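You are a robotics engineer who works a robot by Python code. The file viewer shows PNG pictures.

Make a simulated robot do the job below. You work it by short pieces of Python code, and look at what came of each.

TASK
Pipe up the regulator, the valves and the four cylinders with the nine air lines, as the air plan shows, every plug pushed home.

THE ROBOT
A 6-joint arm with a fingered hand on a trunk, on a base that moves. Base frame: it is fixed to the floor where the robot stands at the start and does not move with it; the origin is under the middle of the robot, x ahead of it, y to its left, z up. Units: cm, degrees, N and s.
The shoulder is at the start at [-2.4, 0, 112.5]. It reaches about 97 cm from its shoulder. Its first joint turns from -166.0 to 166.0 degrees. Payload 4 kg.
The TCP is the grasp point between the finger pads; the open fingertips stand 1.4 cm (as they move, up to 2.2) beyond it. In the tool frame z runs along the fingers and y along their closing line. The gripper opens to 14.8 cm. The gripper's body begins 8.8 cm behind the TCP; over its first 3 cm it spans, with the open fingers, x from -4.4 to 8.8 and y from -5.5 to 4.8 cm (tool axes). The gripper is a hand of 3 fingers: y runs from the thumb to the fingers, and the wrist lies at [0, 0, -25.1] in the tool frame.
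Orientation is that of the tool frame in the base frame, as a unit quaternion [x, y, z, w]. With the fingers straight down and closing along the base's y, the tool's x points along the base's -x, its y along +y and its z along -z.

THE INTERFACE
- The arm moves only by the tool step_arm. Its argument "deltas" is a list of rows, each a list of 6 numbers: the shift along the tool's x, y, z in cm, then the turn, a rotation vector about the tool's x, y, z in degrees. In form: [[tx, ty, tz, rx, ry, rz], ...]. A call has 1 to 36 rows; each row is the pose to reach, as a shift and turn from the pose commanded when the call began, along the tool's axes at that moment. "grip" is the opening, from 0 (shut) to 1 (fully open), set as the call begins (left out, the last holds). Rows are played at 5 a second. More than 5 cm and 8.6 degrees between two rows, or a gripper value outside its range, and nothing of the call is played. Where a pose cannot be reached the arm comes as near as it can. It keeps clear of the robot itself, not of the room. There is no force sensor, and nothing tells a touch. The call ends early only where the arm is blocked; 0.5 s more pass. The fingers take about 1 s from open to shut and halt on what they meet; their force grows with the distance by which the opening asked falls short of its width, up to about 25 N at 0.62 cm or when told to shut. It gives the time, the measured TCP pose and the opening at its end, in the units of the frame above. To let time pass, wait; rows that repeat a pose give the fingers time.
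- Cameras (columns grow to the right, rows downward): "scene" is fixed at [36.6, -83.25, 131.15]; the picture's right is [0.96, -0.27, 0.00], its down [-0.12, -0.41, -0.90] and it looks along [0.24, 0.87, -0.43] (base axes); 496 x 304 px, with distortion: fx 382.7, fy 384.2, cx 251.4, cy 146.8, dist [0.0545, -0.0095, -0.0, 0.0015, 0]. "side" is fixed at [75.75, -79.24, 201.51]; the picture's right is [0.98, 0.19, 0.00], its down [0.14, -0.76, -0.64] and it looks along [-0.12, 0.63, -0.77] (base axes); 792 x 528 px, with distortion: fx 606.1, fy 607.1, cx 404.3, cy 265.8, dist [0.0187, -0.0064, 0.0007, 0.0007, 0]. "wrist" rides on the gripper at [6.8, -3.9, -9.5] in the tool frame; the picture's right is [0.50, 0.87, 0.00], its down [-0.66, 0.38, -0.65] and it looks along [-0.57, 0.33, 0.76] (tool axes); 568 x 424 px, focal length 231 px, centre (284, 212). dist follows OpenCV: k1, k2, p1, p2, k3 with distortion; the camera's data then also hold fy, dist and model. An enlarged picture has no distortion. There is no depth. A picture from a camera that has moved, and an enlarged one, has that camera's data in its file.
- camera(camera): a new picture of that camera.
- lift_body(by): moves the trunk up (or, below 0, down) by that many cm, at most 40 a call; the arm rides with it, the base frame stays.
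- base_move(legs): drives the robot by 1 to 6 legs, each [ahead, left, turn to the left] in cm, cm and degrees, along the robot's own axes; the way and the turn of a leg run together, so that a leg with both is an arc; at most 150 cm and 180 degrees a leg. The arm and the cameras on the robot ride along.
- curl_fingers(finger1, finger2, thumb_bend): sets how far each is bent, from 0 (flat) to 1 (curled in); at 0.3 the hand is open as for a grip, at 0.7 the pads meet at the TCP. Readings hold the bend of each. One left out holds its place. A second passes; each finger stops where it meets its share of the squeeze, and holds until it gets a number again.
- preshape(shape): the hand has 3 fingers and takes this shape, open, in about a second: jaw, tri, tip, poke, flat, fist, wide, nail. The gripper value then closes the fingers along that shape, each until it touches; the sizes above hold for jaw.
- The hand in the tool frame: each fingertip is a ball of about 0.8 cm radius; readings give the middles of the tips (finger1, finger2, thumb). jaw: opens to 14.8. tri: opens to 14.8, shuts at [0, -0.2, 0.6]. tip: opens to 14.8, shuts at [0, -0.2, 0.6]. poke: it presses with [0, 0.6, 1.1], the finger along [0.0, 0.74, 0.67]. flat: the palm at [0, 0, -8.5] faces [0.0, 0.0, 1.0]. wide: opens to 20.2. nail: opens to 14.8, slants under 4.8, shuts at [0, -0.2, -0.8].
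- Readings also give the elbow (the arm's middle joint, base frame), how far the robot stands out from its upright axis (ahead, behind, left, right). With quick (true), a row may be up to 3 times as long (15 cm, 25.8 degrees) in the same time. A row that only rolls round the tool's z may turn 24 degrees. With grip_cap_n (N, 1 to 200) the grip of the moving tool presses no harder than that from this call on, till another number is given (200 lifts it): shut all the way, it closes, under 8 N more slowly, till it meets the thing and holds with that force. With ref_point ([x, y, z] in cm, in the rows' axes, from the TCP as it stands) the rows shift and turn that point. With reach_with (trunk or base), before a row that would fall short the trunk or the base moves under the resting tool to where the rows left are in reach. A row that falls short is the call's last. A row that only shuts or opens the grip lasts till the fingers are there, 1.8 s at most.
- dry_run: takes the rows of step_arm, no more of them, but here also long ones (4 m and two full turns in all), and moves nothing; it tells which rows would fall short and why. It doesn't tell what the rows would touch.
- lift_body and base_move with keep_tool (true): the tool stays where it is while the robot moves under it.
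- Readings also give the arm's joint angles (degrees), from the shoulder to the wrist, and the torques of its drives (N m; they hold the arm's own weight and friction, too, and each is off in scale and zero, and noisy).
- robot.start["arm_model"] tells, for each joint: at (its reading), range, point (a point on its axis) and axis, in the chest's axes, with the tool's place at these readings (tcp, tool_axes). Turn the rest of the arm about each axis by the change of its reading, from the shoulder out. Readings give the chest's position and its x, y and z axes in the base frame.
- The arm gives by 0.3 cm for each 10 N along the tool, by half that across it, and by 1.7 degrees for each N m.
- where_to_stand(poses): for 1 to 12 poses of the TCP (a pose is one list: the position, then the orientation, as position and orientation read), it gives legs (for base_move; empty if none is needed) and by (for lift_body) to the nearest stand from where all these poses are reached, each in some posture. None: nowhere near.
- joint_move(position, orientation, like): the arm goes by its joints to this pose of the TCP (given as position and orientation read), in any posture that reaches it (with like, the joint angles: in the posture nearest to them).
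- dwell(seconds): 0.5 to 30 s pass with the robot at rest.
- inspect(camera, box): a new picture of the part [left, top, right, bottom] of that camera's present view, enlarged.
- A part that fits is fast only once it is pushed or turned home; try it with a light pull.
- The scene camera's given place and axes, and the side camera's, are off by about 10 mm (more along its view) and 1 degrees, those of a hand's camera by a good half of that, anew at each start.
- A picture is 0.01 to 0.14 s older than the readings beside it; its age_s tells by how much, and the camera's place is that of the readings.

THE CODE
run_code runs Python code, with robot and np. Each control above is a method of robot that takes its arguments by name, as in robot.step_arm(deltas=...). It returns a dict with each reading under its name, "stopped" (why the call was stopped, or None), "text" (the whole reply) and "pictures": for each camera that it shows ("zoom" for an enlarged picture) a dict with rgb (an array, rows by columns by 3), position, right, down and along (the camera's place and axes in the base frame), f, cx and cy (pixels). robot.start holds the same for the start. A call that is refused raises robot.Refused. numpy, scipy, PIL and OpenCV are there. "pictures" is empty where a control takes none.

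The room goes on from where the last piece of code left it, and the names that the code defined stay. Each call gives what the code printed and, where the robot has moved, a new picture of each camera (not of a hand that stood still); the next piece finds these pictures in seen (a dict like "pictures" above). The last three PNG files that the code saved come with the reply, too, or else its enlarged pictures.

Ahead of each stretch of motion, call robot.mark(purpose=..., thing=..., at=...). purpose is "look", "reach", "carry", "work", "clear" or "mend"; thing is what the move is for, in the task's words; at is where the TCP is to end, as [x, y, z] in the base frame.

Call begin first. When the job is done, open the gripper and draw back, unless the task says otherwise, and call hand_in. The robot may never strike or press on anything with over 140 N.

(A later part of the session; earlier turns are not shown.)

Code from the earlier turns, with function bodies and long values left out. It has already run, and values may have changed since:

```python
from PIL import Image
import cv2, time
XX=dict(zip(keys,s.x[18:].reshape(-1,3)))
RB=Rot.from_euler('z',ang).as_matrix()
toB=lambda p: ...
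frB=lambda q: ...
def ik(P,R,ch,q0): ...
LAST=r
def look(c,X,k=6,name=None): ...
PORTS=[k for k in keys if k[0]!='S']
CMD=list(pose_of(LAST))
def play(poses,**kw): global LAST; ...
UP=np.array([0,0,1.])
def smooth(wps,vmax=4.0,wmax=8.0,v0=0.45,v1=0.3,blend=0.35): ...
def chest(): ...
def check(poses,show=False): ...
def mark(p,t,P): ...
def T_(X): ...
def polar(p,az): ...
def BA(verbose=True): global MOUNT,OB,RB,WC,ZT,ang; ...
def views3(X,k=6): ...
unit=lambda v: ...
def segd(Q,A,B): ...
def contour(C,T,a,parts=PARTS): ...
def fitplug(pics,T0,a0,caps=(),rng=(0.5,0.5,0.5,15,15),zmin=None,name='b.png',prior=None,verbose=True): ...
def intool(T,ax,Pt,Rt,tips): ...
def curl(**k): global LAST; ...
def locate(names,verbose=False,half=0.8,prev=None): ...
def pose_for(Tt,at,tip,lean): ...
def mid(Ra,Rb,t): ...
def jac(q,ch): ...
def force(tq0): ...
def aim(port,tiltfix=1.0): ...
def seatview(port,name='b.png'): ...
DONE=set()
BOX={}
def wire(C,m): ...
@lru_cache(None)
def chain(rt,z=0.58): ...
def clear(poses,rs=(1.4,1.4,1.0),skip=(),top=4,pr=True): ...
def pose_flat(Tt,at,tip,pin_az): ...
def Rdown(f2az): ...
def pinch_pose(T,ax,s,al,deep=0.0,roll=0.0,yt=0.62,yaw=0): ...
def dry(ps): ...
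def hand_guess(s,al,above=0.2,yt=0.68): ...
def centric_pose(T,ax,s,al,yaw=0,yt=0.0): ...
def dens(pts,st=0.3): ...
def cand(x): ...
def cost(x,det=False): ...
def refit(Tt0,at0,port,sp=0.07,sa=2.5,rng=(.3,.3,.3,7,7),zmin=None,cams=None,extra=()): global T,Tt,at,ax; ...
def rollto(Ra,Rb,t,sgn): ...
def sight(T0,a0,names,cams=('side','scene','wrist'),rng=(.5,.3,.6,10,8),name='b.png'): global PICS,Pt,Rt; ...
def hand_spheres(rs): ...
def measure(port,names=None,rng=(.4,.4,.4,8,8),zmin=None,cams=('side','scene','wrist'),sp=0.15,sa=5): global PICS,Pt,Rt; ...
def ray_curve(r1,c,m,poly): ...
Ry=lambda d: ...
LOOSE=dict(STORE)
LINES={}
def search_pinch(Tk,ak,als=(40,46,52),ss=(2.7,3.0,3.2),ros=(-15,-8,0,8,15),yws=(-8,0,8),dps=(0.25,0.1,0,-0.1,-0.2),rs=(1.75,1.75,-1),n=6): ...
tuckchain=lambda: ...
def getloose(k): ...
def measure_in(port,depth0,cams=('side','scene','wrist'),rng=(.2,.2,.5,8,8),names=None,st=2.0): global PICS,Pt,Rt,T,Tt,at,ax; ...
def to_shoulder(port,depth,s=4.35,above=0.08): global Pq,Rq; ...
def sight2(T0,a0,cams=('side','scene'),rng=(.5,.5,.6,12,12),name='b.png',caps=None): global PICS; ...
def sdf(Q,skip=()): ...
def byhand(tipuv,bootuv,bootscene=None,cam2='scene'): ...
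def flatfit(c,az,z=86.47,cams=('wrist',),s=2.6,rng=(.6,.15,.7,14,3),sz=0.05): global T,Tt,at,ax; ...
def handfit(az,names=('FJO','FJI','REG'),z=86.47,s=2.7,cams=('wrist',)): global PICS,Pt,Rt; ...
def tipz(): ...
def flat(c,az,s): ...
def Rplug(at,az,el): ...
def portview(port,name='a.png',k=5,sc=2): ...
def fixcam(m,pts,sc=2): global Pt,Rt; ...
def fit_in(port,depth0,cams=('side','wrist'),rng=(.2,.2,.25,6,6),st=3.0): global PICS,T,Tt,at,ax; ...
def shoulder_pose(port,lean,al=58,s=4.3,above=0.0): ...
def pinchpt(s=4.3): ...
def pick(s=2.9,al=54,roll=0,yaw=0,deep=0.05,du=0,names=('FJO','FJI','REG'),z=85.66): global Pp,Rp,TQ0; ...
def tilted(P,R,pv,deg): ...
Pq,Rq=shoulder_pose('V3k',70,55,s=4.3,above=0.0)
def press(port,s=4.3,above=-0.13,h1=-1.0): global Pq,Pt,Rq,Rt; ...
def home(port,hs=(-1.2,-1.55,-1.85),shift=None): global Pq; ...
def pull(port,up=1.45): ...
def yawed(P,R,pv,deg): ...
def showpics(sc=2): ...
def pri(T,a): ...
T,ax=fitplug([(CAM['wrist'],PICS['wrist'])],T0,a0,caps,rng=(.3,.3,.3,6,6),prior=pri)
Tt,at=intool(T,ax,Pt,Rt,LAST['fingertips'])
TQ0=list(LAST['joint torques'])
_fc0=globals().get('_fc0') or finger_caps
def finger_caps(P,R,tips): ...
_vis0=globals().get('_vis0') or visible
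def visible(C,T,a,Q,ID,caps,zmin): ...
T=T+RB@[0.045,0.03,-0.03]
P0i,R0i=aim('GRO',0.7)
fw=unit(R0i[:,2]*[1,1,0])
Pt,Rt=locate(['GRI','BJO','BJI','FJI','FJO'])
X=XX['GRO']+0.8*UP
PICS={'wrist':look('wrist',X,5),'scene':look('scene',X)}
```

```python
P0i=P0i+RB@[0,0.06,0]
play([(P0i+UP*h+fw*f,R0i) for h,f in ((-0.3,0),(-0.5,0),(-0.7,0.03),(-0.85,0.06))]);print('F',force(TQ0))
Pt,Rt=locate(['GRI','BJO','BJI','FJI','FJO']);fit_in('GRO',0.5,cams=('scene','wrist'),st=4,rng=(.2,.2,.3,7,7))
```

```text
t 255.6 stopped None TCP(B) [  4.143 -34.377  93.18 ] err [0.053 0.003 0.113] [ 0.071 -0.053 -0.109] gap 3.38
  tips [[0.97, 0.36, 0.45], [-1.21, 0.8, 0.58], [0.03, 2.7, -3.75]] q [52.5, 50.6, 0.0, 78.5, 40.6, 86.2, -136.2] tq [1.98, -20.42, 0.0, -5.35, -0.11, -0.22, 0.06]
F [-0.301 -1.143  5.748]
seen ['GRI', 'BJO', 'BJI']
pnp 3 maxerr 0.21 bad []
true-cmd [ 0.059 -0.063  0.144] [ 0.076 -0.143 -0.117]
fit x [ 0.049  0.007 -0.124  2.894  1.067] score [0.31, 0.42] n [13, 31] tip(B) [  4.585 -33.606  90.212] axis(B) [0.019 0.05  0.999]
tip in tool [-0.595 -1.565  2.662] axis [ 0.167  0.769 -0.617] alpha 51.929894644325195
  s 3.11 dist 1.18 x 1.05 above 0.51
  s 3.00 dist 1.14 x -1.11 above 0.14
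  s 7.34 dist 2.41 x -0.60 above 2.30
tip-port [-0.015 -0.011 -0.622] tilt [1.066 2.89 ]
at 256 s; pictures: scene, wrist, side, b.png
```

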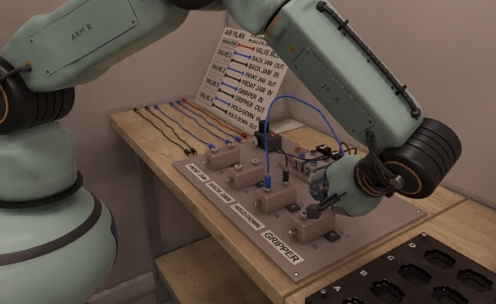

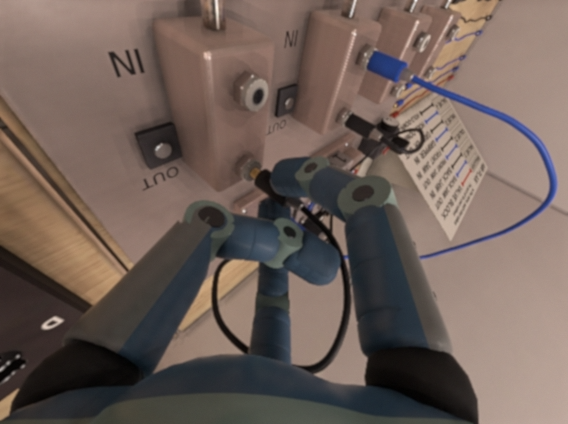

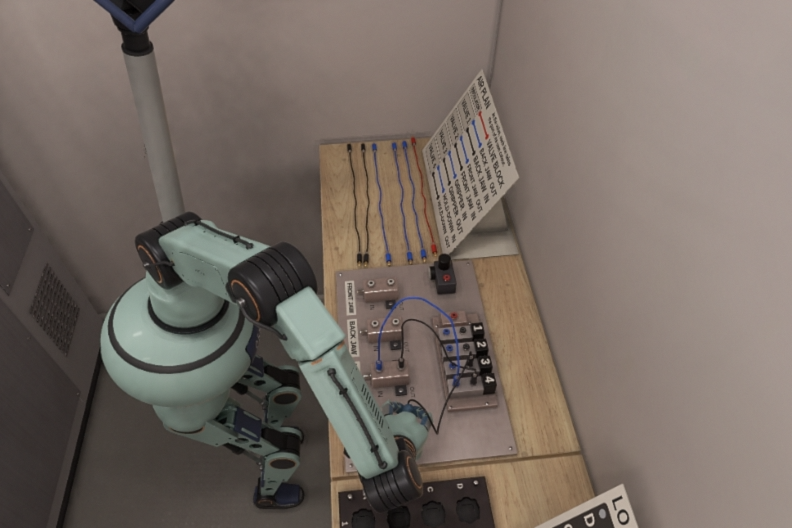

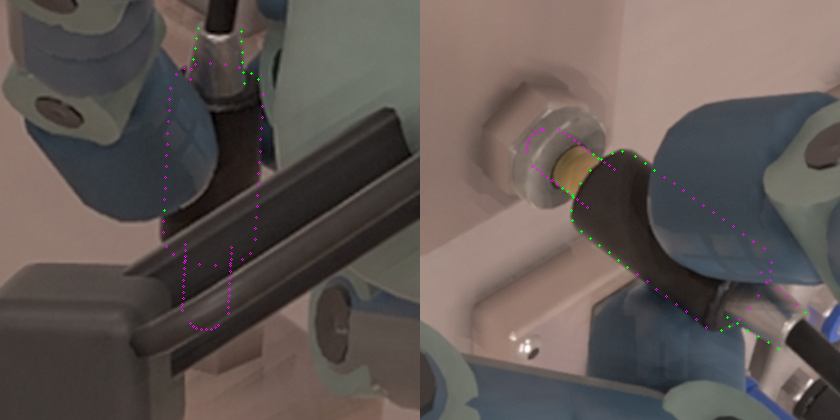

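```python
def nearports(port,n=7): return [k for k in sorted(PORTS,key=lambda k:np.linalg.norm(XX[k]-XX[port])) if k!=port and k not in DONE][:n]
def regrip(port,lean,al=54,cams=('wrist',),what='plug'):
    global Pq,Rq,TQ0,Pt,Rt
    dep=XX[port][2]-T[2]
    Pq,Rq=shoulder_pose(port,lean,al,s=4.3,above=-0.13);Pq=Pq+np.array([0,0,(Pt-CMD[0])[2]])
    ps=smooth([(Pq,Rq)],vmax=1.5,wmax=6);assert check(ps);clear(ps,(1.9,1.9,-1),skip=('port'+port,'line'),top=3)
    mark('work',what+': press it home by its shoulder',Pq)
    curl(finger1=0.642,finger2=0.642)
    play(ps);TQ0=list(LAST['joint torques'])
    Pt,Rt=locate(nearports(port));fit_in(port,dep,cams=cams,st=3,rng=(.2,.2,.25,8,8));pinchpt()
regrip('GRO',-110,54,('scene','wrist'),'black line plug in GRIPPER OUT')
```

```text
rows 4 ik err 0.00 min [  53.   50.    0.   80.   42.   86. -148.] max [  54.   50.    0.   82.   47.   87. -139.] end [  54.   50.    0.   82.   47.   87. -148.]
clear: f2dT-GR 2.87 @0 | f1dT-portGRI 3.15 @0 | f2dT-GRfoot 6.47 @0
t 256.7 None bend [0.64, 0.64, 0.99] tips [[1.71, 0.85, 0.63], [-1.69, 1.05, 0.58], [0.0, 2.71, -3.61]] err [ 0.012 -0.026 -0.067] tq [2.97, -22.96, 0.01, -6.36, 0.32, 0.5, 0.13]
t 258.0 stopped None TCP(B) [  4.398 -33.786  94.39 ] err [-0.004  0.101  0.035] [ 0.154 -0.029  0.164] gap 3.19
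  tips [[1.71, 0.85, 0.63], [-1.69, 1.05, 0.58], [-0.01, 2.63, -3.5]] q [54.3, 49.8, 0.0, 81.9, 46.9, 87.0, -147.8] tq [3.05, -22.07, -0.28, -6.49, 0.42, 0.52, 0.15]
seen ['GRI', 'V3b', 'BJO', 'BJI']
pnp 4 maxerr 0.45 bad []
true-cmd [ 0.083 -0.013  0.055] [0.191 0.108 0.184]
fit x [ 0.014 -0.04   0.047  0.558 -1.715] score [0.37, 0.44] n [39, 58] tip(B) [  4.596 -33.592  90.26 ] axis(B) [-0.03  0.01  1.  ]
tip in tool [-0.012 -3.171  2.696] axis [ 0.034  0.809 -0.586] alpha 54.110794492218076
  s 4.53 dist 1.71 x 1.57 above -0.68
  s 4.60 dist 1.99 x -1.84 above -0.76
  s 8.33 dist 1.64 x -0.28 above 1.61
tip-port [-0.004  0.002 -0.574] tilt [-1.714  0.557]
pinch point: s 4.30 above -0.40 side -0.14
at 258 s; pictures: scene, wrist, side, b.png
```

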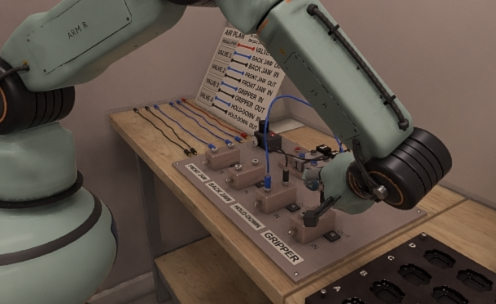

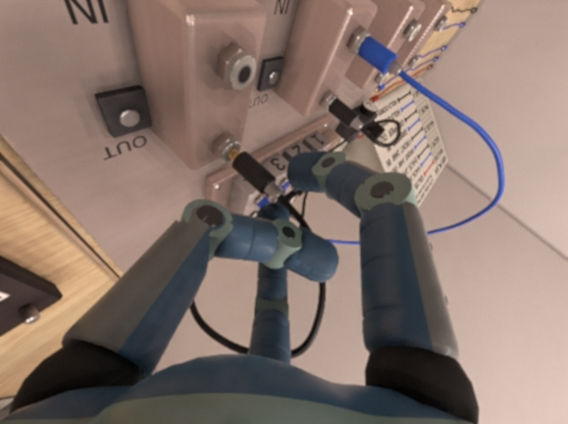

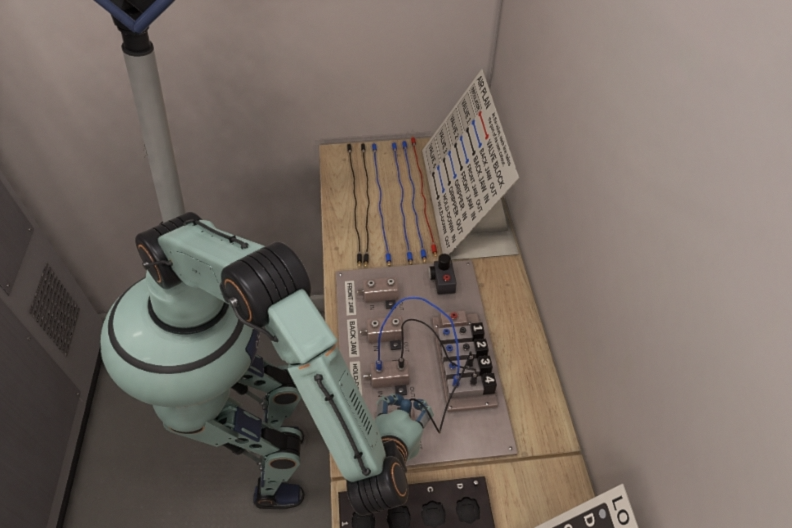

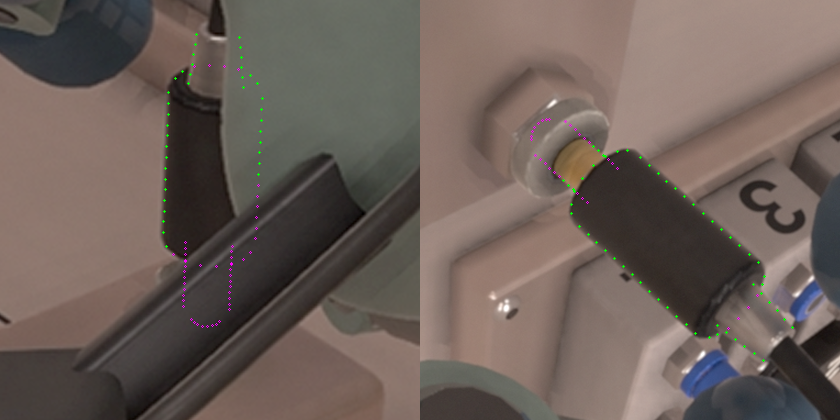

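```python
def press_home(port,s=4.3,above=-0.03,extra=0.0):
    global Pq,Rq
    Rq=CMD[1].copy();fw=unit(Rt[:,2]*[1,1,0]);dep=XX[port][2]-T[2]
    d=T+s*ax-above*fw-(Pt+Rt@np.array([0,0.55,0.5]));P1=CMD[0]+d
    if np.linalg.norm(d)>0.12: play([(P1,Rq)])
    else: P1=CMD[0].copy()
    curl(finger1=0.76,finger2=0.76)
    back=(XX[port]-(T+s*ax))*[1,1,0];Pq=P1+back*0.7
    H=1.2-dep+1.17+extra
    play([(P1+back*0.5-0.2*UP,Rq)]+[(Pq-UP*H*t,Rq) for t in (0.33,0.56,0.78,0.92,1.0)]);print('F',force(TQ0));seatview(port,'a.png')
press_home('GRO')
```

```text
t 258.6 stopped None TCP(B) [  4.228 -34.204  94.45 ] err [ 0.081 -0.012  0.1  ] [0.106 0.15  0.113] gap 3.24
  tips [[1.71, 0.85, 0.63], [-1.69, 1.05, 0.58], [-0.01, 2.63, -3.5]] q [54.7, 49.9, 0.0, 81.8, 46.7, 87.2, -147.9] tq [2.96, -22.41, -0.23, -6.59, 0.34, 0.6, 0.13]
t 259.8 None bend [0.71, 0.71, 1.0] tips [[0.84, 0.15, 0.33], [-0.82, 0.17, 0.31], [0.02, 2.74, -3.73]] err [ 0.121  0.049 -0.   ] tq [4.1, -21.07, -0.34, -6.06, -0.26, -0.04, 0.09]
t 261.4 stopped None TCP(B) [  4.248 -34.378  93.23 ] err [ 0.008 -0.154  0.676] [ 0.349 -0.255 -0.042] gap 2.9
  tips [[0.77, 0.83, 0.28], [-0.87, 0.87, 0.36], [-0.01, 2.72, -3.51]] q [54.6, 51.6, 0.0, 80.9, 47.0, 86.8, -148.6] tq [1.98, -13.49, 0.13, -3.57, -1.69, -2.74, 0.08]
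F [ 0.264 -0.276 19.025]
at 261 s; pictures: scene, wrist, side, a.png
```

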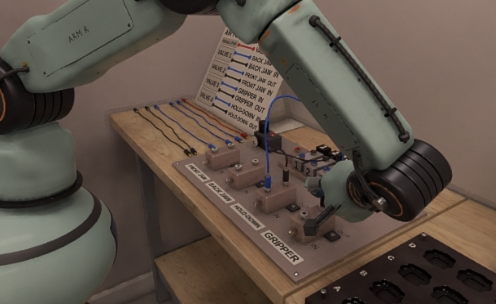

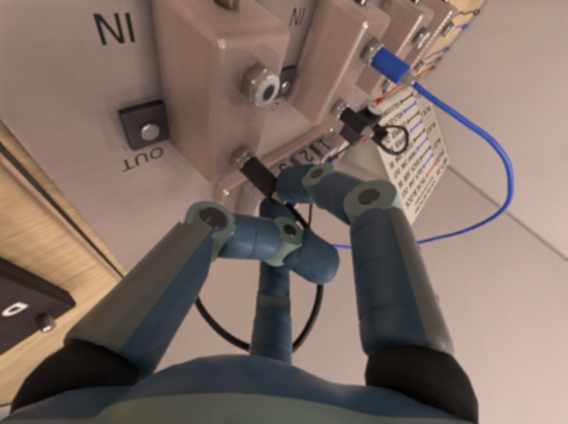

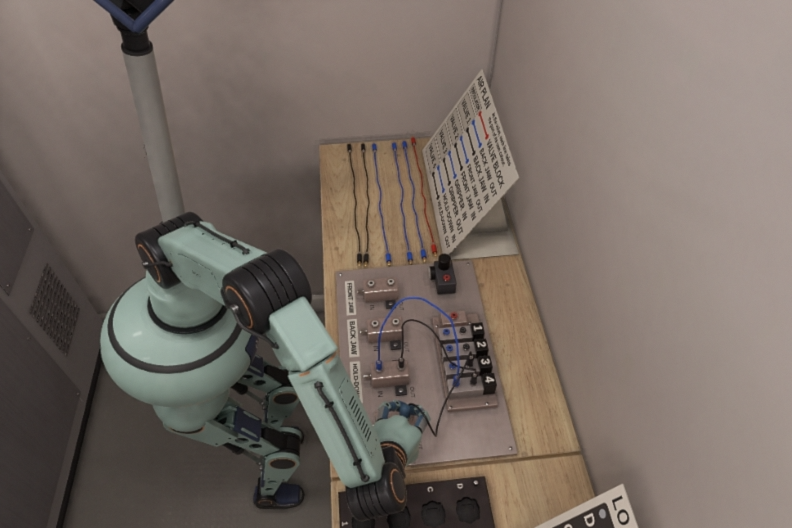

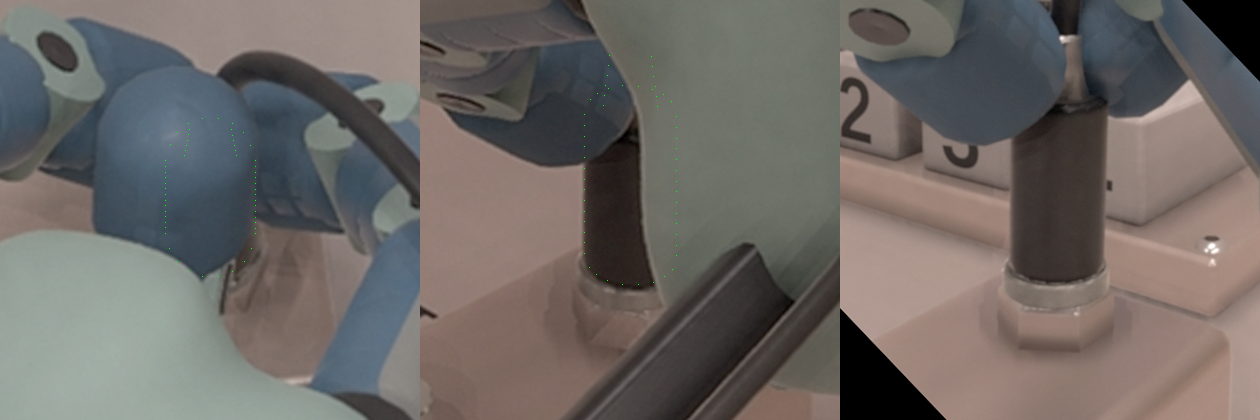

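```python
pull('GRO',1.45);DONE.add('GRO')
X=frB([9,-24,97]);PA=look('side',X,3.0,'a.png');a=look('side',frB([7,13,86]),6,'c.png')
```

```text
t 262.4 stopped None TCP(B) [  4.372 -33.767  94.   ] err [ 0.047  0.221 -0.004] [0.22  0.166 0.012] gap 3.06
  tips [[0.84, 0.03, 0.17], [-0.85, 0.09, 0.29], [-0.01, 2.72, -3.51]] q [54.3, 50.2, 0.0, 81.9, 46.9, 86.7, -148.0] tq [4.04, -23.42, -0.53, -7.33, 0.53, 0.75, 0.12]
F [ 0.713  1.817 -2.684]
at 262 s; pictures: scene, wrist, side, b.png, a.png, c.png
```

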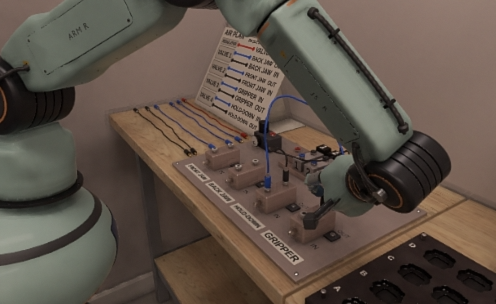

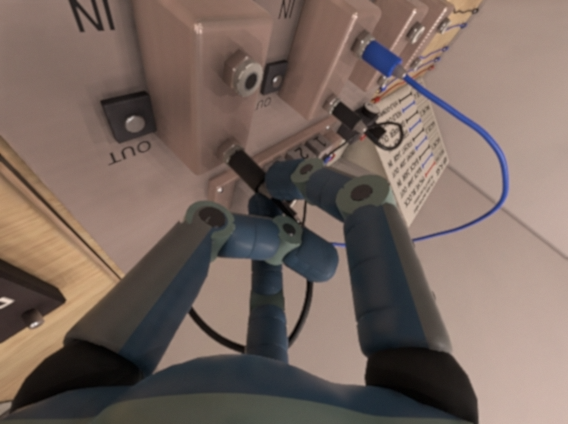

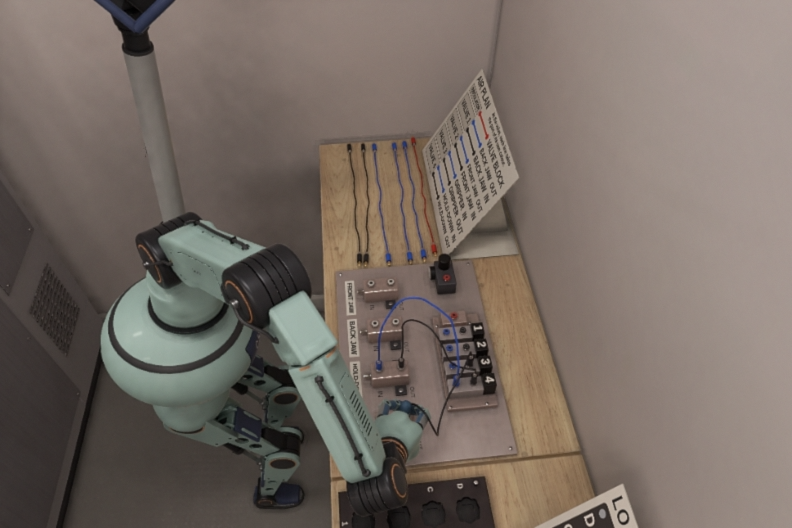

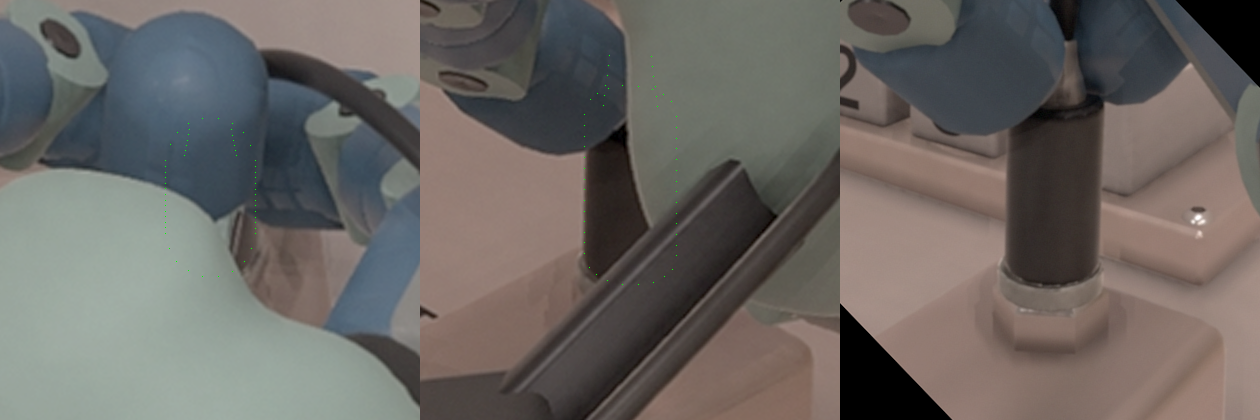

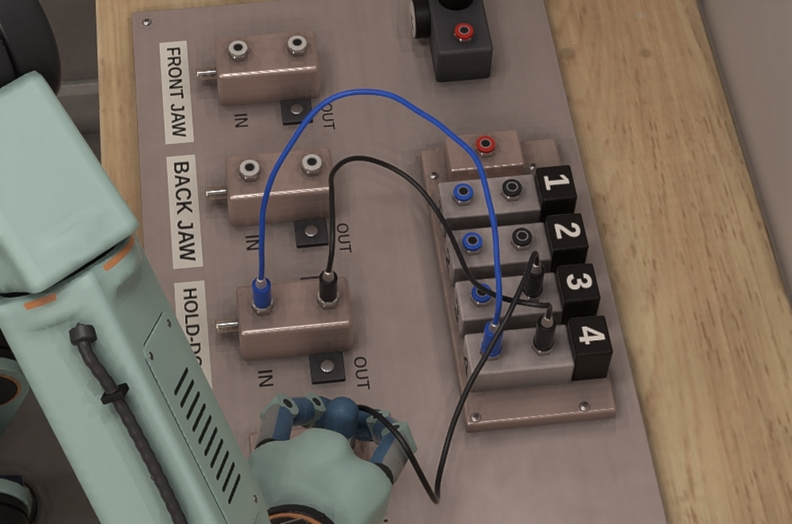

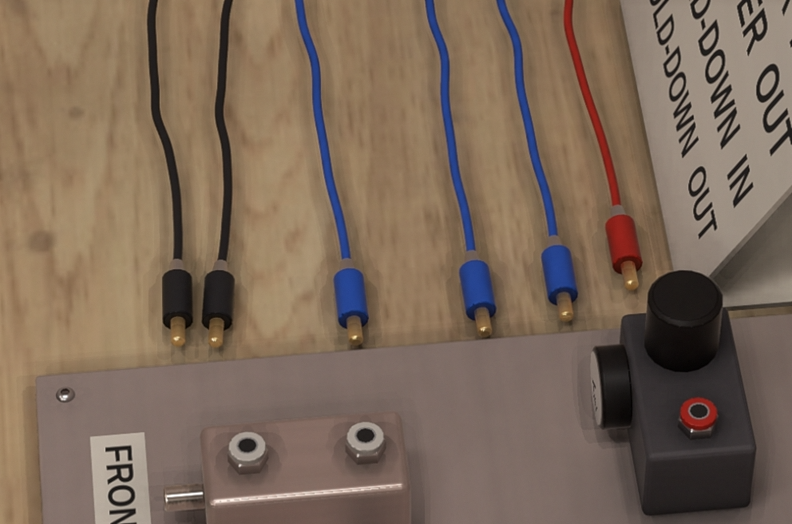

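```python
LINES['k4']=dens([(18.9,-23.4,94.1),(18.3,-24,97),(16,-28.5,100),(12,-37,102),(9.5,-41,101),(7,-37,98.5),(4.9,-34,96.5),(4.6,-33.6,94.1)],0.4)
t,a_=getloose('b1');Tk,ak=sight2(t,a_,name='b.png',rng=(.4,.3,.4,6,8))
Tt_,at_=hand_guess(2.9,50,0.25,0.5)
for lean in (-150,-160,-170,180,170,120,105):
    ps=[pose_for(Tt_,at_,XX['V3b']+h*UP,lean) for h in (1.2,-0.7)]
    print(lean,end=' ');clear(ps,(1.4,1.4,-1),skip=('portV3b',),top=5);q,e=ik(ps[-1][0],ps[-1][1],chest(),np.array([40,35,0,110,90,45,-145.] if lean<0 or lean>160 else [-10,30,0,110,-80,50,160.]));print('      ik',q.round(),round(e,3))
def tractrix(F,path,L=38.3):
    F=np.array(F,float);P=dens(path,0.3)
    for p in P:
        r=np.sqrt(L**2-(p[2]-85.7)**2)-1.0;d=F-p[:2]
        if np.linalg.norm(d)>r: F=p[:2]+unit(d)*r
    return F,np.degrees(np.arctan2(*(p[:2]-F)[::-1]))
for path in ([(5,13,87),(5,8,97),(5,-5,101),(8,-12,101),(14.5,-15,101),(15.3,-23.4,100),(15.3,-23.4,96)],[(5,13,87),(4,8,97),(3,-5,101),(6,-13,101),(14.5,-15,101),(15.3,-23.4,100),(15.3,-23.4,96)]):
    print(tractrix((4.5,52),path))
```

```text
fit x [ 0.002 -0.002  0.013 -0.083 -0.221] score [0.41, 0.4] n [76, 72] tip(B) [ 4.991  9.039 85.913] axis(B) [ 0.013  0.995 -0.103]
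-150 clear: f2m-linek1 -0.98 @1 | f2m-lineb2 -0.86 @1 | f2m-plugV4b -0.05 @1 | cam-plugHDI 0.07 @1 | f2m-linek4 0.09 @0
      ik [  39.   34.    0.  115.   90.   50. -146.] 0.0
-160 clear: f2m-lineb2 -0.91 @0 | f2m-linek1 -0.83 @1 | f2m-plugV4b -0.19 @1 | f2m-linek4 0.80 @0 | cam-plugHDI 0.91 @1
      ik [  37.   31.    0.  121.  104.   45. -151.] 0.0
-170 clear: f2m-linek1 -0.86 @1 | f2m-lineb2 -0.53 @0 | f2m-plugV4b -0.00 @1 | f2m-linek4 1.54 @0 | palm-plugHDO 1.66 @1
      ik [  34.   29.    0.  126.  120.   42. -156.] 0.0
180 clear: f2d-linek1 -0.73 @1 | f2m-lineb2 -0.00 @0 | thp-plugHDO 0.32 @1 | f2m-plugV4b 0.41 @1 | f2m-linek4 2.09 @0
      ik [  30.   27.    0.  130.  138.   39. -163.] 0.0
170 clear: wrist-16-lineb2 -1.74 @1 | cam-linek1 -0.97 @1 | thp-plugHDO 0.26 @1 | f2d-plugV4b 0.82 @1 | f1dT-plugV3k 2.25 @1
      ik [  25.   26.    0.  133.  158.   38. -169.] 0.0
120 clear: f2d-linek1 -0.63 @1 | wrist-12-lineb2 1.08 @0 | f1d-plugV3k 1.12 @1 | f1d-linek4 1.25 @0 | f1dT-portV3k 2.21 @1
      ik [   2.   30.    0.  121. -101.   42.  152.] 0.0
105 clear: f2dT-linek1 -0.67 @1 | f1d-plugV3k 0.57 @1 | f1d-linek4 0.59 @1 | thm-portV2b 2.09 @1 | f1dT-portV3k 2.09 @1
      ik [ -1.  34.   0. 111. -80.  49. 143.] 0.0
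(array([ 7.77 , 10.105]), np.float64(-77.41789000144583))
(array([6.991, 9.906]), np.float64(-76.01493159129473))
at 262 s; pictures: b.png
```

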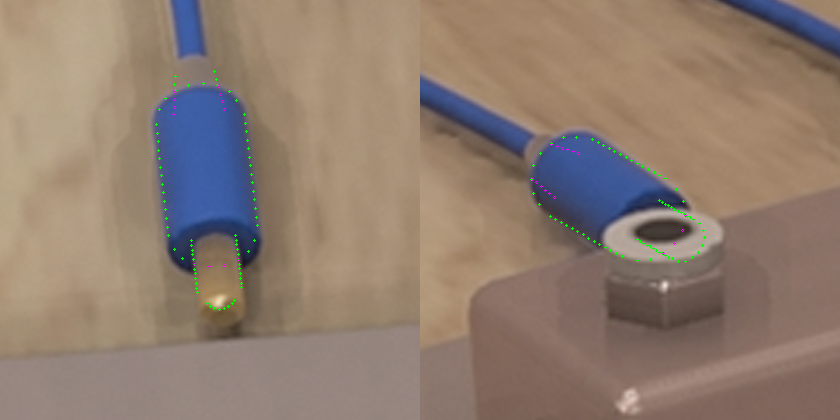

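```python
Tk=frB([4.98,9.05,85.66]);ak=RB@unit(np.array([0.013,1,0]));LOOSE.pop('b1',None)
Pp,Rp=pinch_pose(Tk,ak,2.9,47,-0.1,0,0.65,0);clear([(Pp,Rp)],(1.7,1.7,-1),skip=('table',))
Ra=CMD[1].copy();P0=CMD[0].copy()
wps=[(P0-2.5*Ra[:,2]+0.3*UP+RB@[-0.4,0,0],Ra),(frB([-4,-34,100]),mid(Ra,Rp,0.2)),(frB([-7.5,-20,101]),mid(Ra,Rp,0.45)),(frB([-4,-2,99]),mid(Ra,Rp,0.65)),(frB([3.5,10,94]),mid(Ra,Rp,0.95)),(Pp+2.0*UP,Rp)]
ps=smooth(wps);ok=check(ps);o=clear(ps[1:],(1.8,1.8,-1),top=6)
```

```text
clear: f1m-loosek3 1.09 @0 | f2m-looseb3 1.29 @0 | f1m-loosek2 2.75 @0 | f2dT-board 2.94 @0
rows 19 ik err 0.00 min [ -38.   -5.    0.   81.  -38.   34. -151.] max [ 58.  49.   0. 139.  46.  88. -25.] end [-38.  45.   0.  95. -38.  71. -25.]
clear: f2d-linek4 1.25 @0 | f1dT-table 1.66 @17 | f1d-loosek3 2.09 @17 | f2dT-plugGRO 2.18 @0 | f2d-looseb3 2.20 @17 | f2dT-board 3.35 @17
at 262 s; pictures: none, as the robot has not moved
```

```python
mark('clear','black line plug in GRIPPER OUT',wps[0][0])
curl(finger1=0.652,finger2=0.652)
mark('reach','blue line, near plug',Pp)
play(ps)
def hoverfit(T0,a0,names,z=85.66,cams=('side','scene','wrist')):
    global Pt,Rt,PICS
    Pt,Rt=locate(list(names));X=T0+2*a0;PICS={c:look(c,X,4 if c=='wrist' else 6) for c in cams}
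    b=a0@RB;flatfit(T0+2.6*a0,np.degrees(np.arctan2(b[1],b[0])),z=z,cams=cams,rng=(.45,.15,.5,8,3));print(tipz())
hoverfit(Tk,ak,('REG','VB','V1b','V1k'))
```

```text
t 263.5 None bend [0.65, 0.65, 0.99] tips [[1.58, 0.76, 0.73], [-1.64, 0.92, 0.59], [-0.01, 2.72, -3.51]] err [0.067 0.048 0.086] tq [2.84, -22.57, -0.27, -6.57, 0.41, 0.56, 0.08]
t 267.9 stopped None TCP(B) [ 5.123 11.672 88.58 ] err [ 0.107 -0.157 -0.004] [-0.127  0.019  0.033] gap 3.24
  tips [[1.48, 0.8, 0.57], [-1.47, 0.91, 0.57], [-0.01, 2.72, -3.51]] q [-38.1, 44.8, 0.0, 94.7, -38.5, 71.3, -24.9] tq [-1.44, -21.51, -0.21, -5.13, -0.35, 0.41, 0.07]
seen ['REG', 'VB', 'V1b']
pnp 3 maxerr 0.22 bad []
true-cmd [ 0.079 -0.26  -0.007] [-0.134  0.099 -0.19 ]
fit x [ 0.021  0.006 -0.095 -0.69  -0.301] score [0.39, 0.33, 0.36] n [78, 74, 45] tip(B) [ 5.014  8.955 85.673] axis(B) [ 0.001  1.    -0.005]
tip in tool [0.033 0.077 3.908] axis [ 0.015  0.733 -0.68 ] alpha 47.17323556102049
  s 2.82 dist 2.41 x 1.40 above 1.96
  s 2.86 dist 2.44 x -1.55 above 1.88
  s 6.98 dist 3.65 x -0.15 above 3.64
az 89.94548936098798
[87.62 87.54]
at 268 s; pictures: scene, wrist, side, b.png
```

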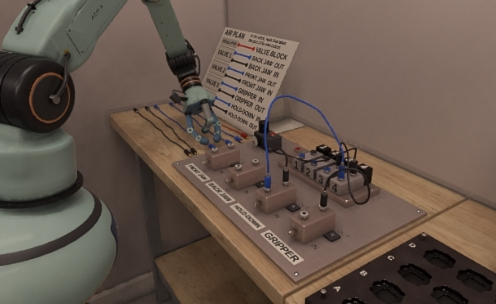

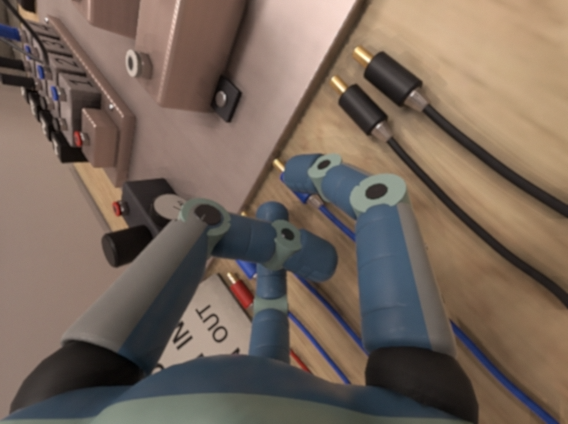

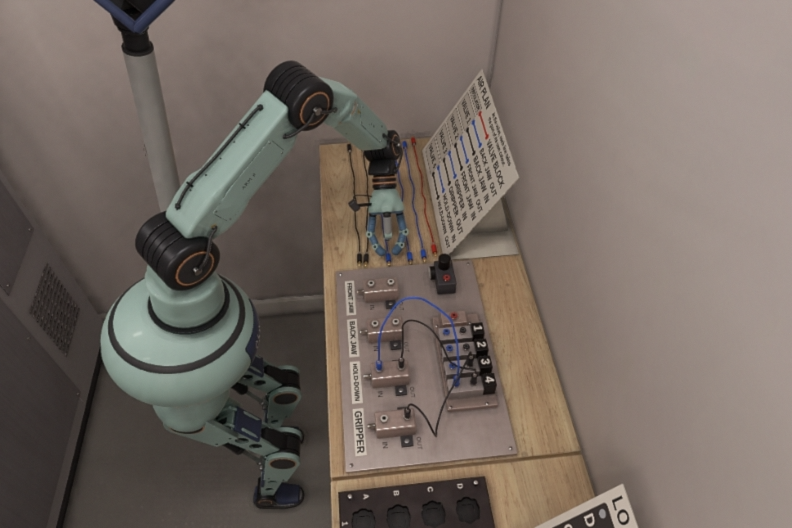

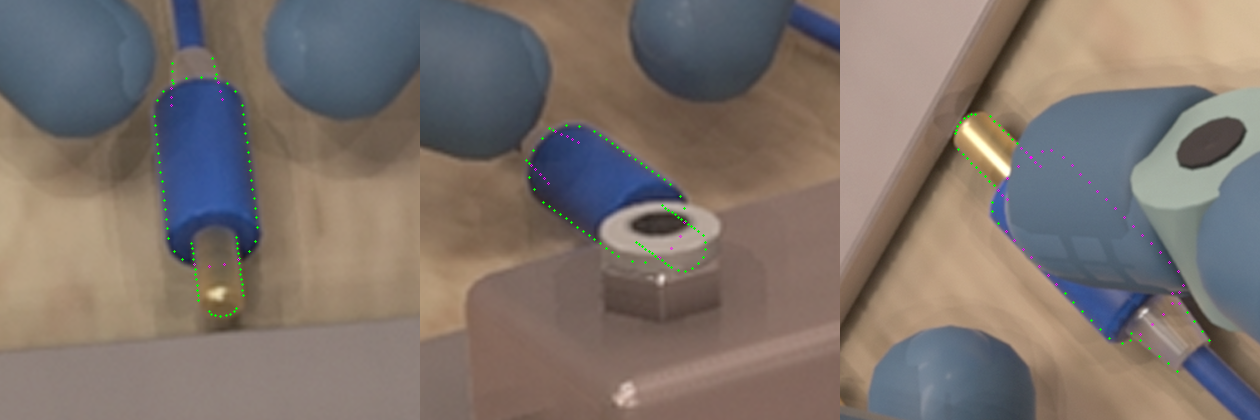

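```python
def pick2(s=2.95,al=47,names=('REG','VB'),z=85.66,pressh=0.62,du=0.0,yaw=0.0,roll=0.0):
    global Pp,Rp,TQ0
    TQ0=list(LAST['joint torques']);off=Pt-CMD[0];a_=unit(ax*[1,1,0])
    Pp,Rp=pinch_pose(np.r_[T[:2],z],a_,s,al,0,roll,0.65,yaw);Pp=Pp-off+RB@[du,0,0]
    tz=np.mean([(Rp@np.array(t))[2] for t in LAST['fingertips'][:2]]);Pp[2]=z+0.21-pressh-tz-off[2]
    h0=CMD[0][2]-Pp[2]
    play([(Pp+UP*h,Rp) for h in (max(h0*0.68,1.0),0.8,0.35,0.08,0)]);print('F',force(TQ0),tipz())
    curl(finger1=0.76,finger2=0.76,thumb_bend=0.98);print('F',force(TQ0),tipz())
    b=a_@RB;handfit(np.degrees(np.arctan2(b[1],b[0])),names,z=z,s=s)
pick2(2.95,47)
```

```text
t 269.4 stopped None TCP(B) [ 5.096 12.13  86.85 ] err [0.157 0.086 0.593] [-0.221 -0.036  0.132] gap 3.25
  tips [[1.51, 0.7, 0.6], [-1.38, 0.63, 0.49], [-0.01, 2.72, -3.51]] q [-38.5, 47.2, 0.0, 94.1, -39.4, 69.8, -23.9] tq [-1.75, -15.21, 0.18, -3.61, 0.9, -1.92, 0.04]
F [ 1.002 -1.276 14.207] [85.93 86.06]
t 270.5 None bend [0.69, 0.69, 1.0] tips [[1.27, 0.28, 0.46], [-1.26, 0.19, 0.53], [-0.03, 2.66, -3.68]] err [-0.023 -0.057  0.113] tq [-1.13, -19.66, -0.28, -5.19, -0.14, 0.11, 0.11]
F [0.148 0.136 2.389] [85.84 85.85]
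seen ['REG', 'VB']
pnp 2 maxerr 0.22 bad []
true-cmd [ 0.104 -0.13   0.066] [-0.08  -0.022 -0.037]
fit x [-0.03   0.019 -0.201  1.002 -0.295] score [0.41] n [58] tip(B) [ 4.988  8.714 85.685] axis(B) [ 0.018  1.    -0.005]
tip in tool [ 0.049 -1.902  2.651] axis [-0.017  0.734 -0.679] alpha 47.22330341093485
  s 3.07 dist 1.28 x 1.27 above 0.13
  s 3.00 dist 1.27 x -1.26 above 0.14
  s 7.65 dist 1.55 x 0.05 above 1.55
az 88.94376242960996
at 271 s; pictures: scene, wrist, side, b.png
```

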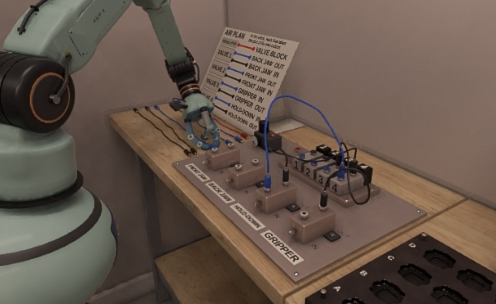

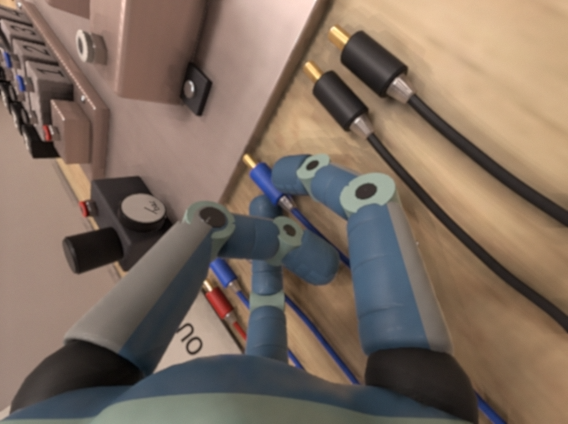

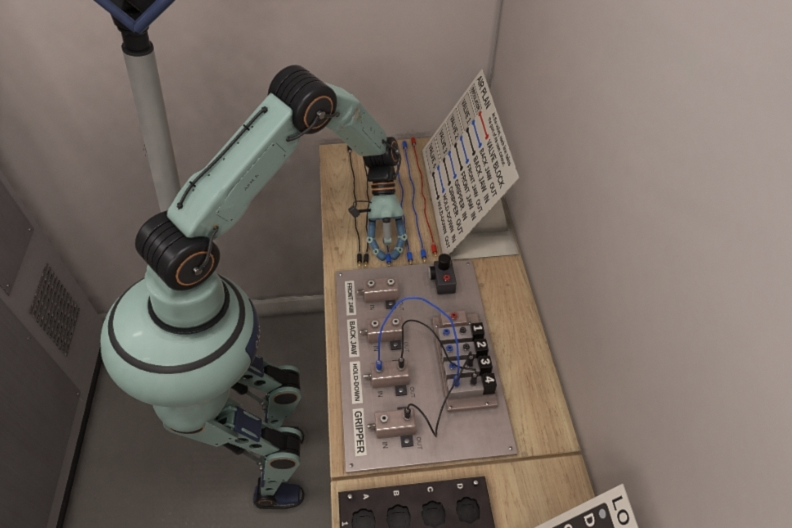

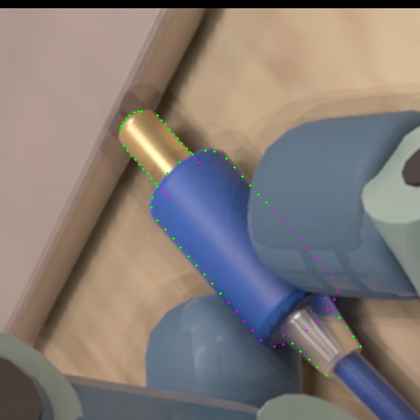

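```python
Ph,Rh=pose_for(Tt,at,XX['V3b']+1.2*UP,120);Ph=Ph-RB@[0.05,-0.1,0.05]
wps=[(CMD[0]+RB@[0,0.4,6],CMD[1]),(frB([5.5,6,100]),Rplug(at,75,35)),(frB([8,0,102]),Rplug(at,20,58)),(frB([11,-5,102]),Rplug(at,-30,62)),(frB([14,-12,100.5]),Rplug(at,-58,75))]
ps=smooth(wps,vmax=3.0);ok=check(ps,True);clear(ps[1:],(1.4,1.4,-1),top=5,skip=('table',));print(ok)
```

```text
rows 26 ik err 0.00 min [-39.   5.   0.  95. -53.  28. -47.] max [ -4.  46.   0. 123.   5.  72. 104.] end [ -5.  16.   0. 115. -53.  38. 104.]
[[-39.  46.   0.  95. -39.  70. -24.]
 [-39.  42.   0.  95. -38.  72. -26.]
 [-37.  37.   0.  98. -35.  70. -28.]
 [-33.  30.   0. 102. -31.  65. -31.]
 [-29.  25.   0. 106. -26.  60. -36.]
 [-24.  20.   0. 108. -20.  55. -42.]
 [-20.  16.   0. 111. -13.  52. -47.]
 [-16.  14.   0. 112.  -9.  49. -46.]
 [-14.  12.   0. 114.  -6.  46. -43.]
 [-12.  11.   0. 115.  -4.  44. -39.]
 [-10.   9.   0. 117.  -1.  41. -36.]
 [ -8.   8.   0. 119.   1.  38. -32.]
 [ -6.   7.   0. 120.   4.  35. -29.]
 [ -5.   6.   0. 122.   5.  32. -24.]
 [ -4.   5.   0. 123.   4.  29. -16.]
 [ -4.   5.   0. 123.   0.  28.  -5.]
 [ -5.   6.   0. 123.  -5.  28.   7.]
 [ -5.   6.   0. 122. -10.  28.  20.]
 [ -5.   7.   0. 121. -16.  28.  32.]
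 [ -5.   8.   0. 120. -20.  30.  44.]
 [ -6.   9.   0. 119. -26.  31.  56.]
 [ -6.  10.   0. 119. -34.  32.  70.]
 [ -6.  12.   0. 118. -42.  33.  84.]
 [ -6.  14.   0. 117. -48.  35.  94.]
 [ -6.  15.   0. 116. -51.  37. 101.]
 [ -5.  16.   0. 115. -53.  38. 104.]]
clear: f2m-lineb2 3.08 @24 | f1d-loosek3 3.76 @0 | f2d-looseb3 3.99 @0 | f2dT-board 4.65 @0 | f1d-loosek2 4.83 @0
True
at 271 s; pictures: none, as the robot has not moved
```

```python
mark('carry','blue line, first plug to V3 blue port',Ph)
play(ps)
measure('V1b',sp=0.35,sa=10,rng=(.7,.7,.5,14,14))
a=look('side',frB([10,-3,92]),3,'a.png');b=look('scene',frB([10,-3,94]),3.2);Image.fromarray(cv2.resize(b['rgb'],None,fx=2,fy=2,interpolation=cv2.INTER_CUBIC)).save('c.png')
```

```text
t 276.1 stopped None TCP(B) [ 14.021 -12.082 100.58 ] err [ 0.021 -0.082  0.08 ] [-0.241 -0.139 -0.034] gap 3.41
  tips [[1.15, 0.29, 0.47], [-1.13, 0.38, 0.53], [-0.03, 2.66, -3.68]] q [-5.6, 16.2, 0.0, 115.1, -52.9, 38.1, 104.2] tq [-0.1, -15.92, 0.09, -6.99, -0.45, 0.0, 0.12]
seen ['V1b', 'V1k', 'V2b', 'VB', 'V2k', 'BJO', 'BJI']
pnp 7 maxerr 0.26 bad []
true-cmd [ 0.15  -0.052  0.128] [-0.167 -0.184  0.101]
fit x [-0.274 -0.039 -0.004 -0.001  4.586] score [0.3, 0.47, 0.49] n [42, 59, 54] tip(B) [ 13.927 -12.164  97.328] axis(B) [ 0.213 -0.213  0.953]
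tip in tool [-0.211 -1.797  2.772] axis [ 0.051  0.761 -0.647] alpha 49.71544247540273
  s 3.15 dist 1.27 x 1.20 above 0.40
  s 3.06 dist 1.12 x -1.07 above 0.30
  s 7.57 dist 2.04 x -0.20 above 2.03
moved in hand [-0.26   0.105  0.121] 4.576074877637866  tip-port [-1.373  2.835  6.394] tilt [ 12.208 -12.228]
at 277 s; pictures: scene, wrist, side, b.png, a.png, c.png
```

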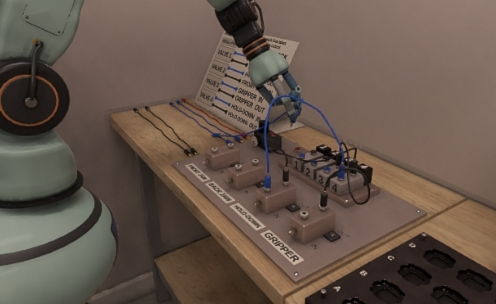

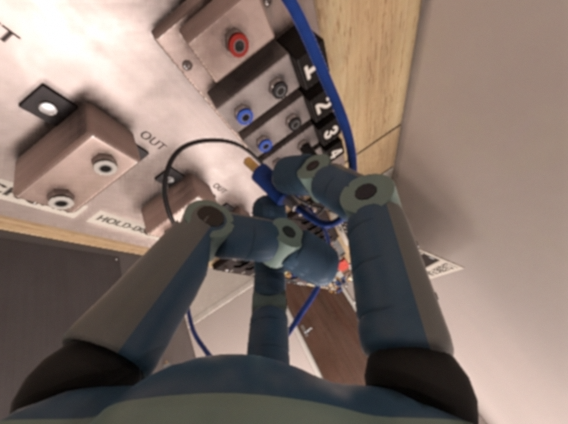

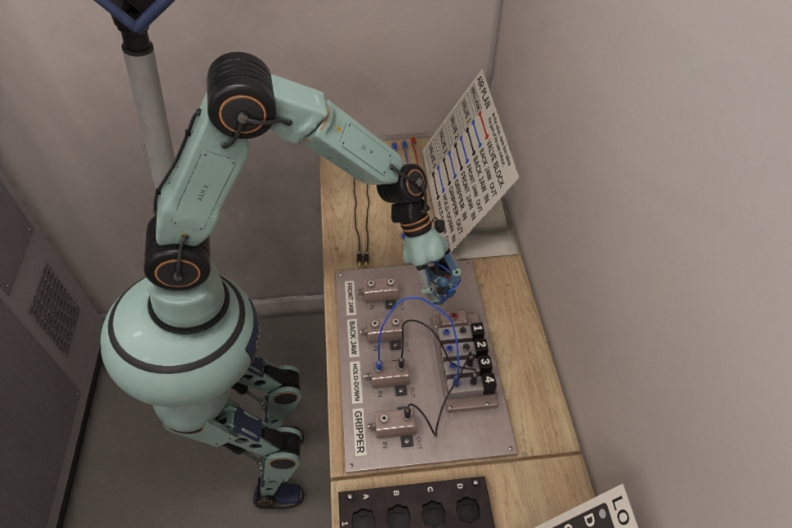

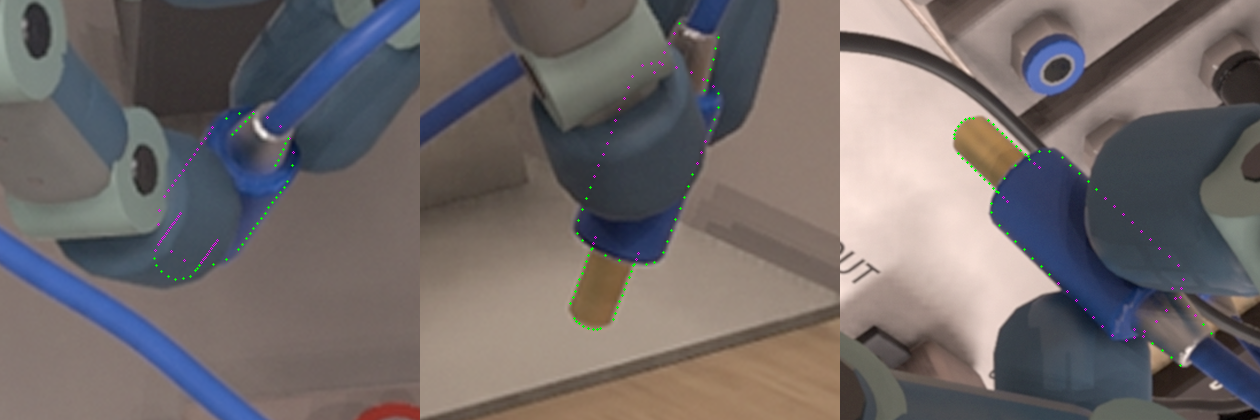

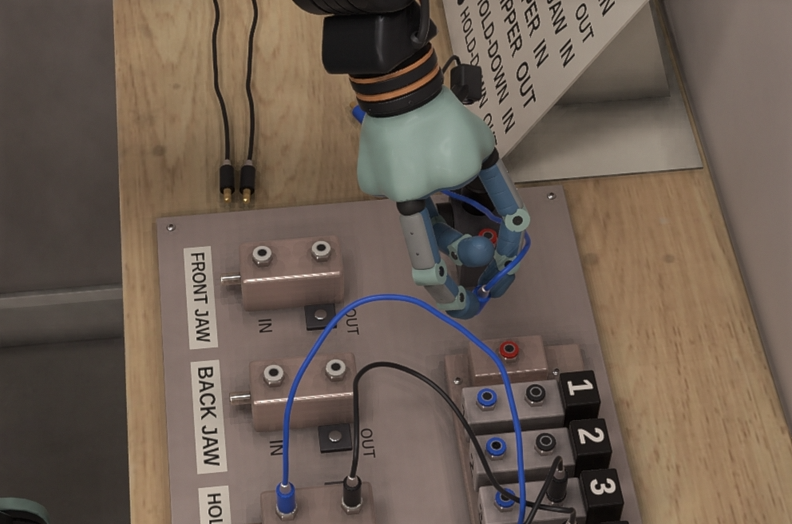

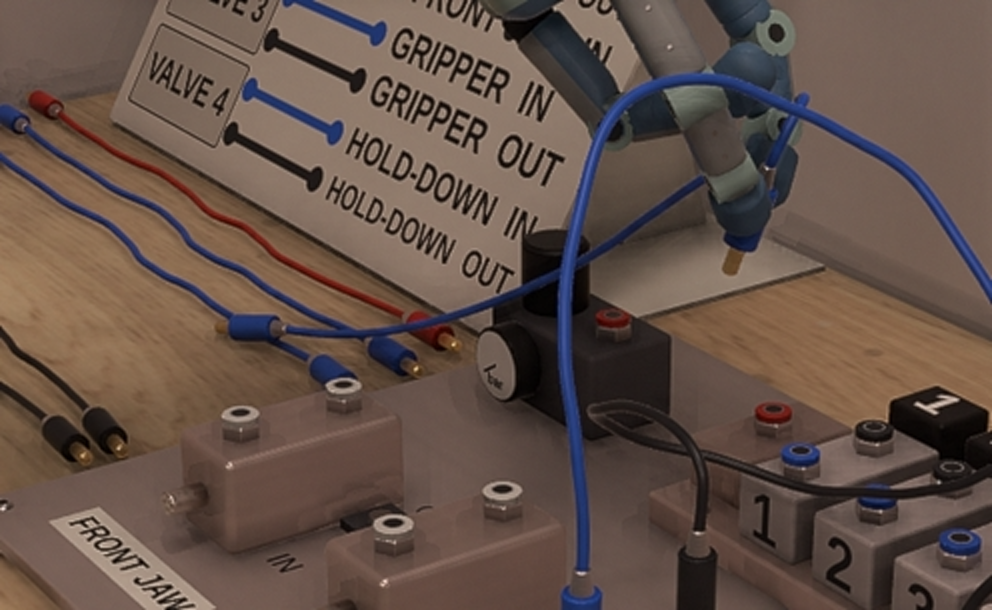

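```python
print(BOX);print({k:toB(v).round(2) for k,v in XX.items()})
```

```text
{'FJ': (-1.6, 6.2, -1.9, 1.9, 0, np.float64(4.751187490326615)), 'FJrod': (-3.2, -1.6, -0.45, 0.45, 2.3, 3.2), 'FJfoot': (3.3, 5.9, -4.2, 4.2, 0, 1.15), 'BJ': (-1.6, 6.2, -13.1, -9.299999999999999, 0, np.float64(4.751187490326615)), 'BJrod': (-3.2, -1.6, -11.649999999999999, -10.75, 2.3, 3.2), 'BJfoot': (3.3, 5.9, -15.399999999999999, -6.999999999999999, 0, 1.15), 'HD': (-1.6, 6.2, -24.299999999999997, -20.5, 0, np.float64(4.751187490326615)), 'HDrod': (-3.2, -1.6, -22.849999999999998, -21.95, 2.3, 3.2), 'HDfoot': (3.3, 5.9, -26.599999999999998, -18.2, 0, 1.15), 'GR': (-1.6, 6.2, -35.5, -31.700000000000003, 0, np.float64(4.751187490326615)), 'GRrod': (-3.2, -1.6, -34.050000000000004, -33.15, 2.3, 3.2), 'GRfoot': (3.3, 5.9, -37.800000000000004, -29.400000000000002, 0, 1.15), 'V1': (13.6, 20.7, -16.9, -13.1, 0, np.float64(4.851187490326614)), 'sol1': (20.7, 23.4, -16.7, -13.3, 0, np.float64(6.101187490326614)), 'V2': (13.6, 20.7, -21.099999999999998, -17.3, 0, np.float64(4.851187490326614)), 'sol2': (20.7, 23.4, -20.9, -17.5, 0, np.float64(6.101187490326614)), 'V3': (13.6, 20.7, -25.299999999999997, -21.5, 0, np.float64(4.851187490326614)), 'sol3': (20.7, 23.4, -25.099999999999998, -21.7, 0, np.float64(6.101187490326614)), 'V4': (13.6, 20.7, -29.5, -25.700000000000003, 0, np.float64(4.851187490326614)), 'sol4': (20.7, 23.4, -29.3, -25.900000000000002, 0, np.float64(6.101187490326614)), 'plate': (13.0, 23.3, -31.7, -8.7, 0, 2.0), 'VBb': (15.0, 20.4, -12.8, -8.6, 0, np.float64(4.251187490326615)), 'reg': (15.6, 19.8, -2.1, 6.1, 0, np.float64(4.651187490326615)), 'board': (-8.2, 25.5, -41.3, 8.3, -1, 0.74), 'table': (-11.2, 38, -100, 57.6, -4, 0), 'wall': (38.4, 60, -100, 100, -100, 100), 'lwall':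 (-100, 60, 59.4, 80, -100, 100)}
{'BJI': array([  0.  , -11.19,  90.83]), 'BJO': array([  4.6 , -11.19,  90.83]), 'FJI': array([ 0.  ,  0.  , 90.83]), 'FJO': array([ 4.6 ,  0.  , 90.83]), 'GRI': array([  0.  , -33.59,  90.84]), 'GRO': array([  4.6 , -33.59,  90.83]), 'HDI': array([  0.  , -22.4 ,  90.83]), 'HDO': array([  4.6 , -22.39,  90.83]), 'REG': array([17.7 , -0.11, 90.73]), 'S1': array([-7.11,  7.26, 85.92]), 'S2': array([23.89,  6.92, 86.17]), 'S3': array([ -7.48, -40.52,  86.18]), 'S4': array([ 24.03, -40.51,  86.18]), 'S5': array([ 13.43, -11.28,  87.51]), 'V1b': array([ 15.3 , -15.  ,  90.93]), 'V1k': array([ 18.9 , -15.  ,  90.93]), 'V2b': array([ 15.3 , -19.2 ,  90.93]), 'V2k': array([ 18.9 , -19.2 ,  90.93]), 'V3b': array([ 15.3 , -23.4 ,  90.93]), 'V3k': array([ 18.9 , -23.4 ,  90.93]), 'V4b': array([ 15.3 , -27.6 ,  90.93]), 'V4k': array([ 18.9 , -27.6 ,  90.93]), 'VB': array([ 17.7 , -10.6 ,  90.33]), 'L1': array([-6.16,  4.97, 85.8 ]), 'L2': array([-3.99,  5.02, 85.8 ]), 'L3': array([-6.15, -4.99, 85.85]), 'L4': array([-4.  , -4.99, 85.89]), 'L5': array([-6.18, -6.17, 85.8 ]), 'L6': array([-3.98, -6.2 , 85.83])}
at 277 s; pictures: none, as the robot has not moved
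```

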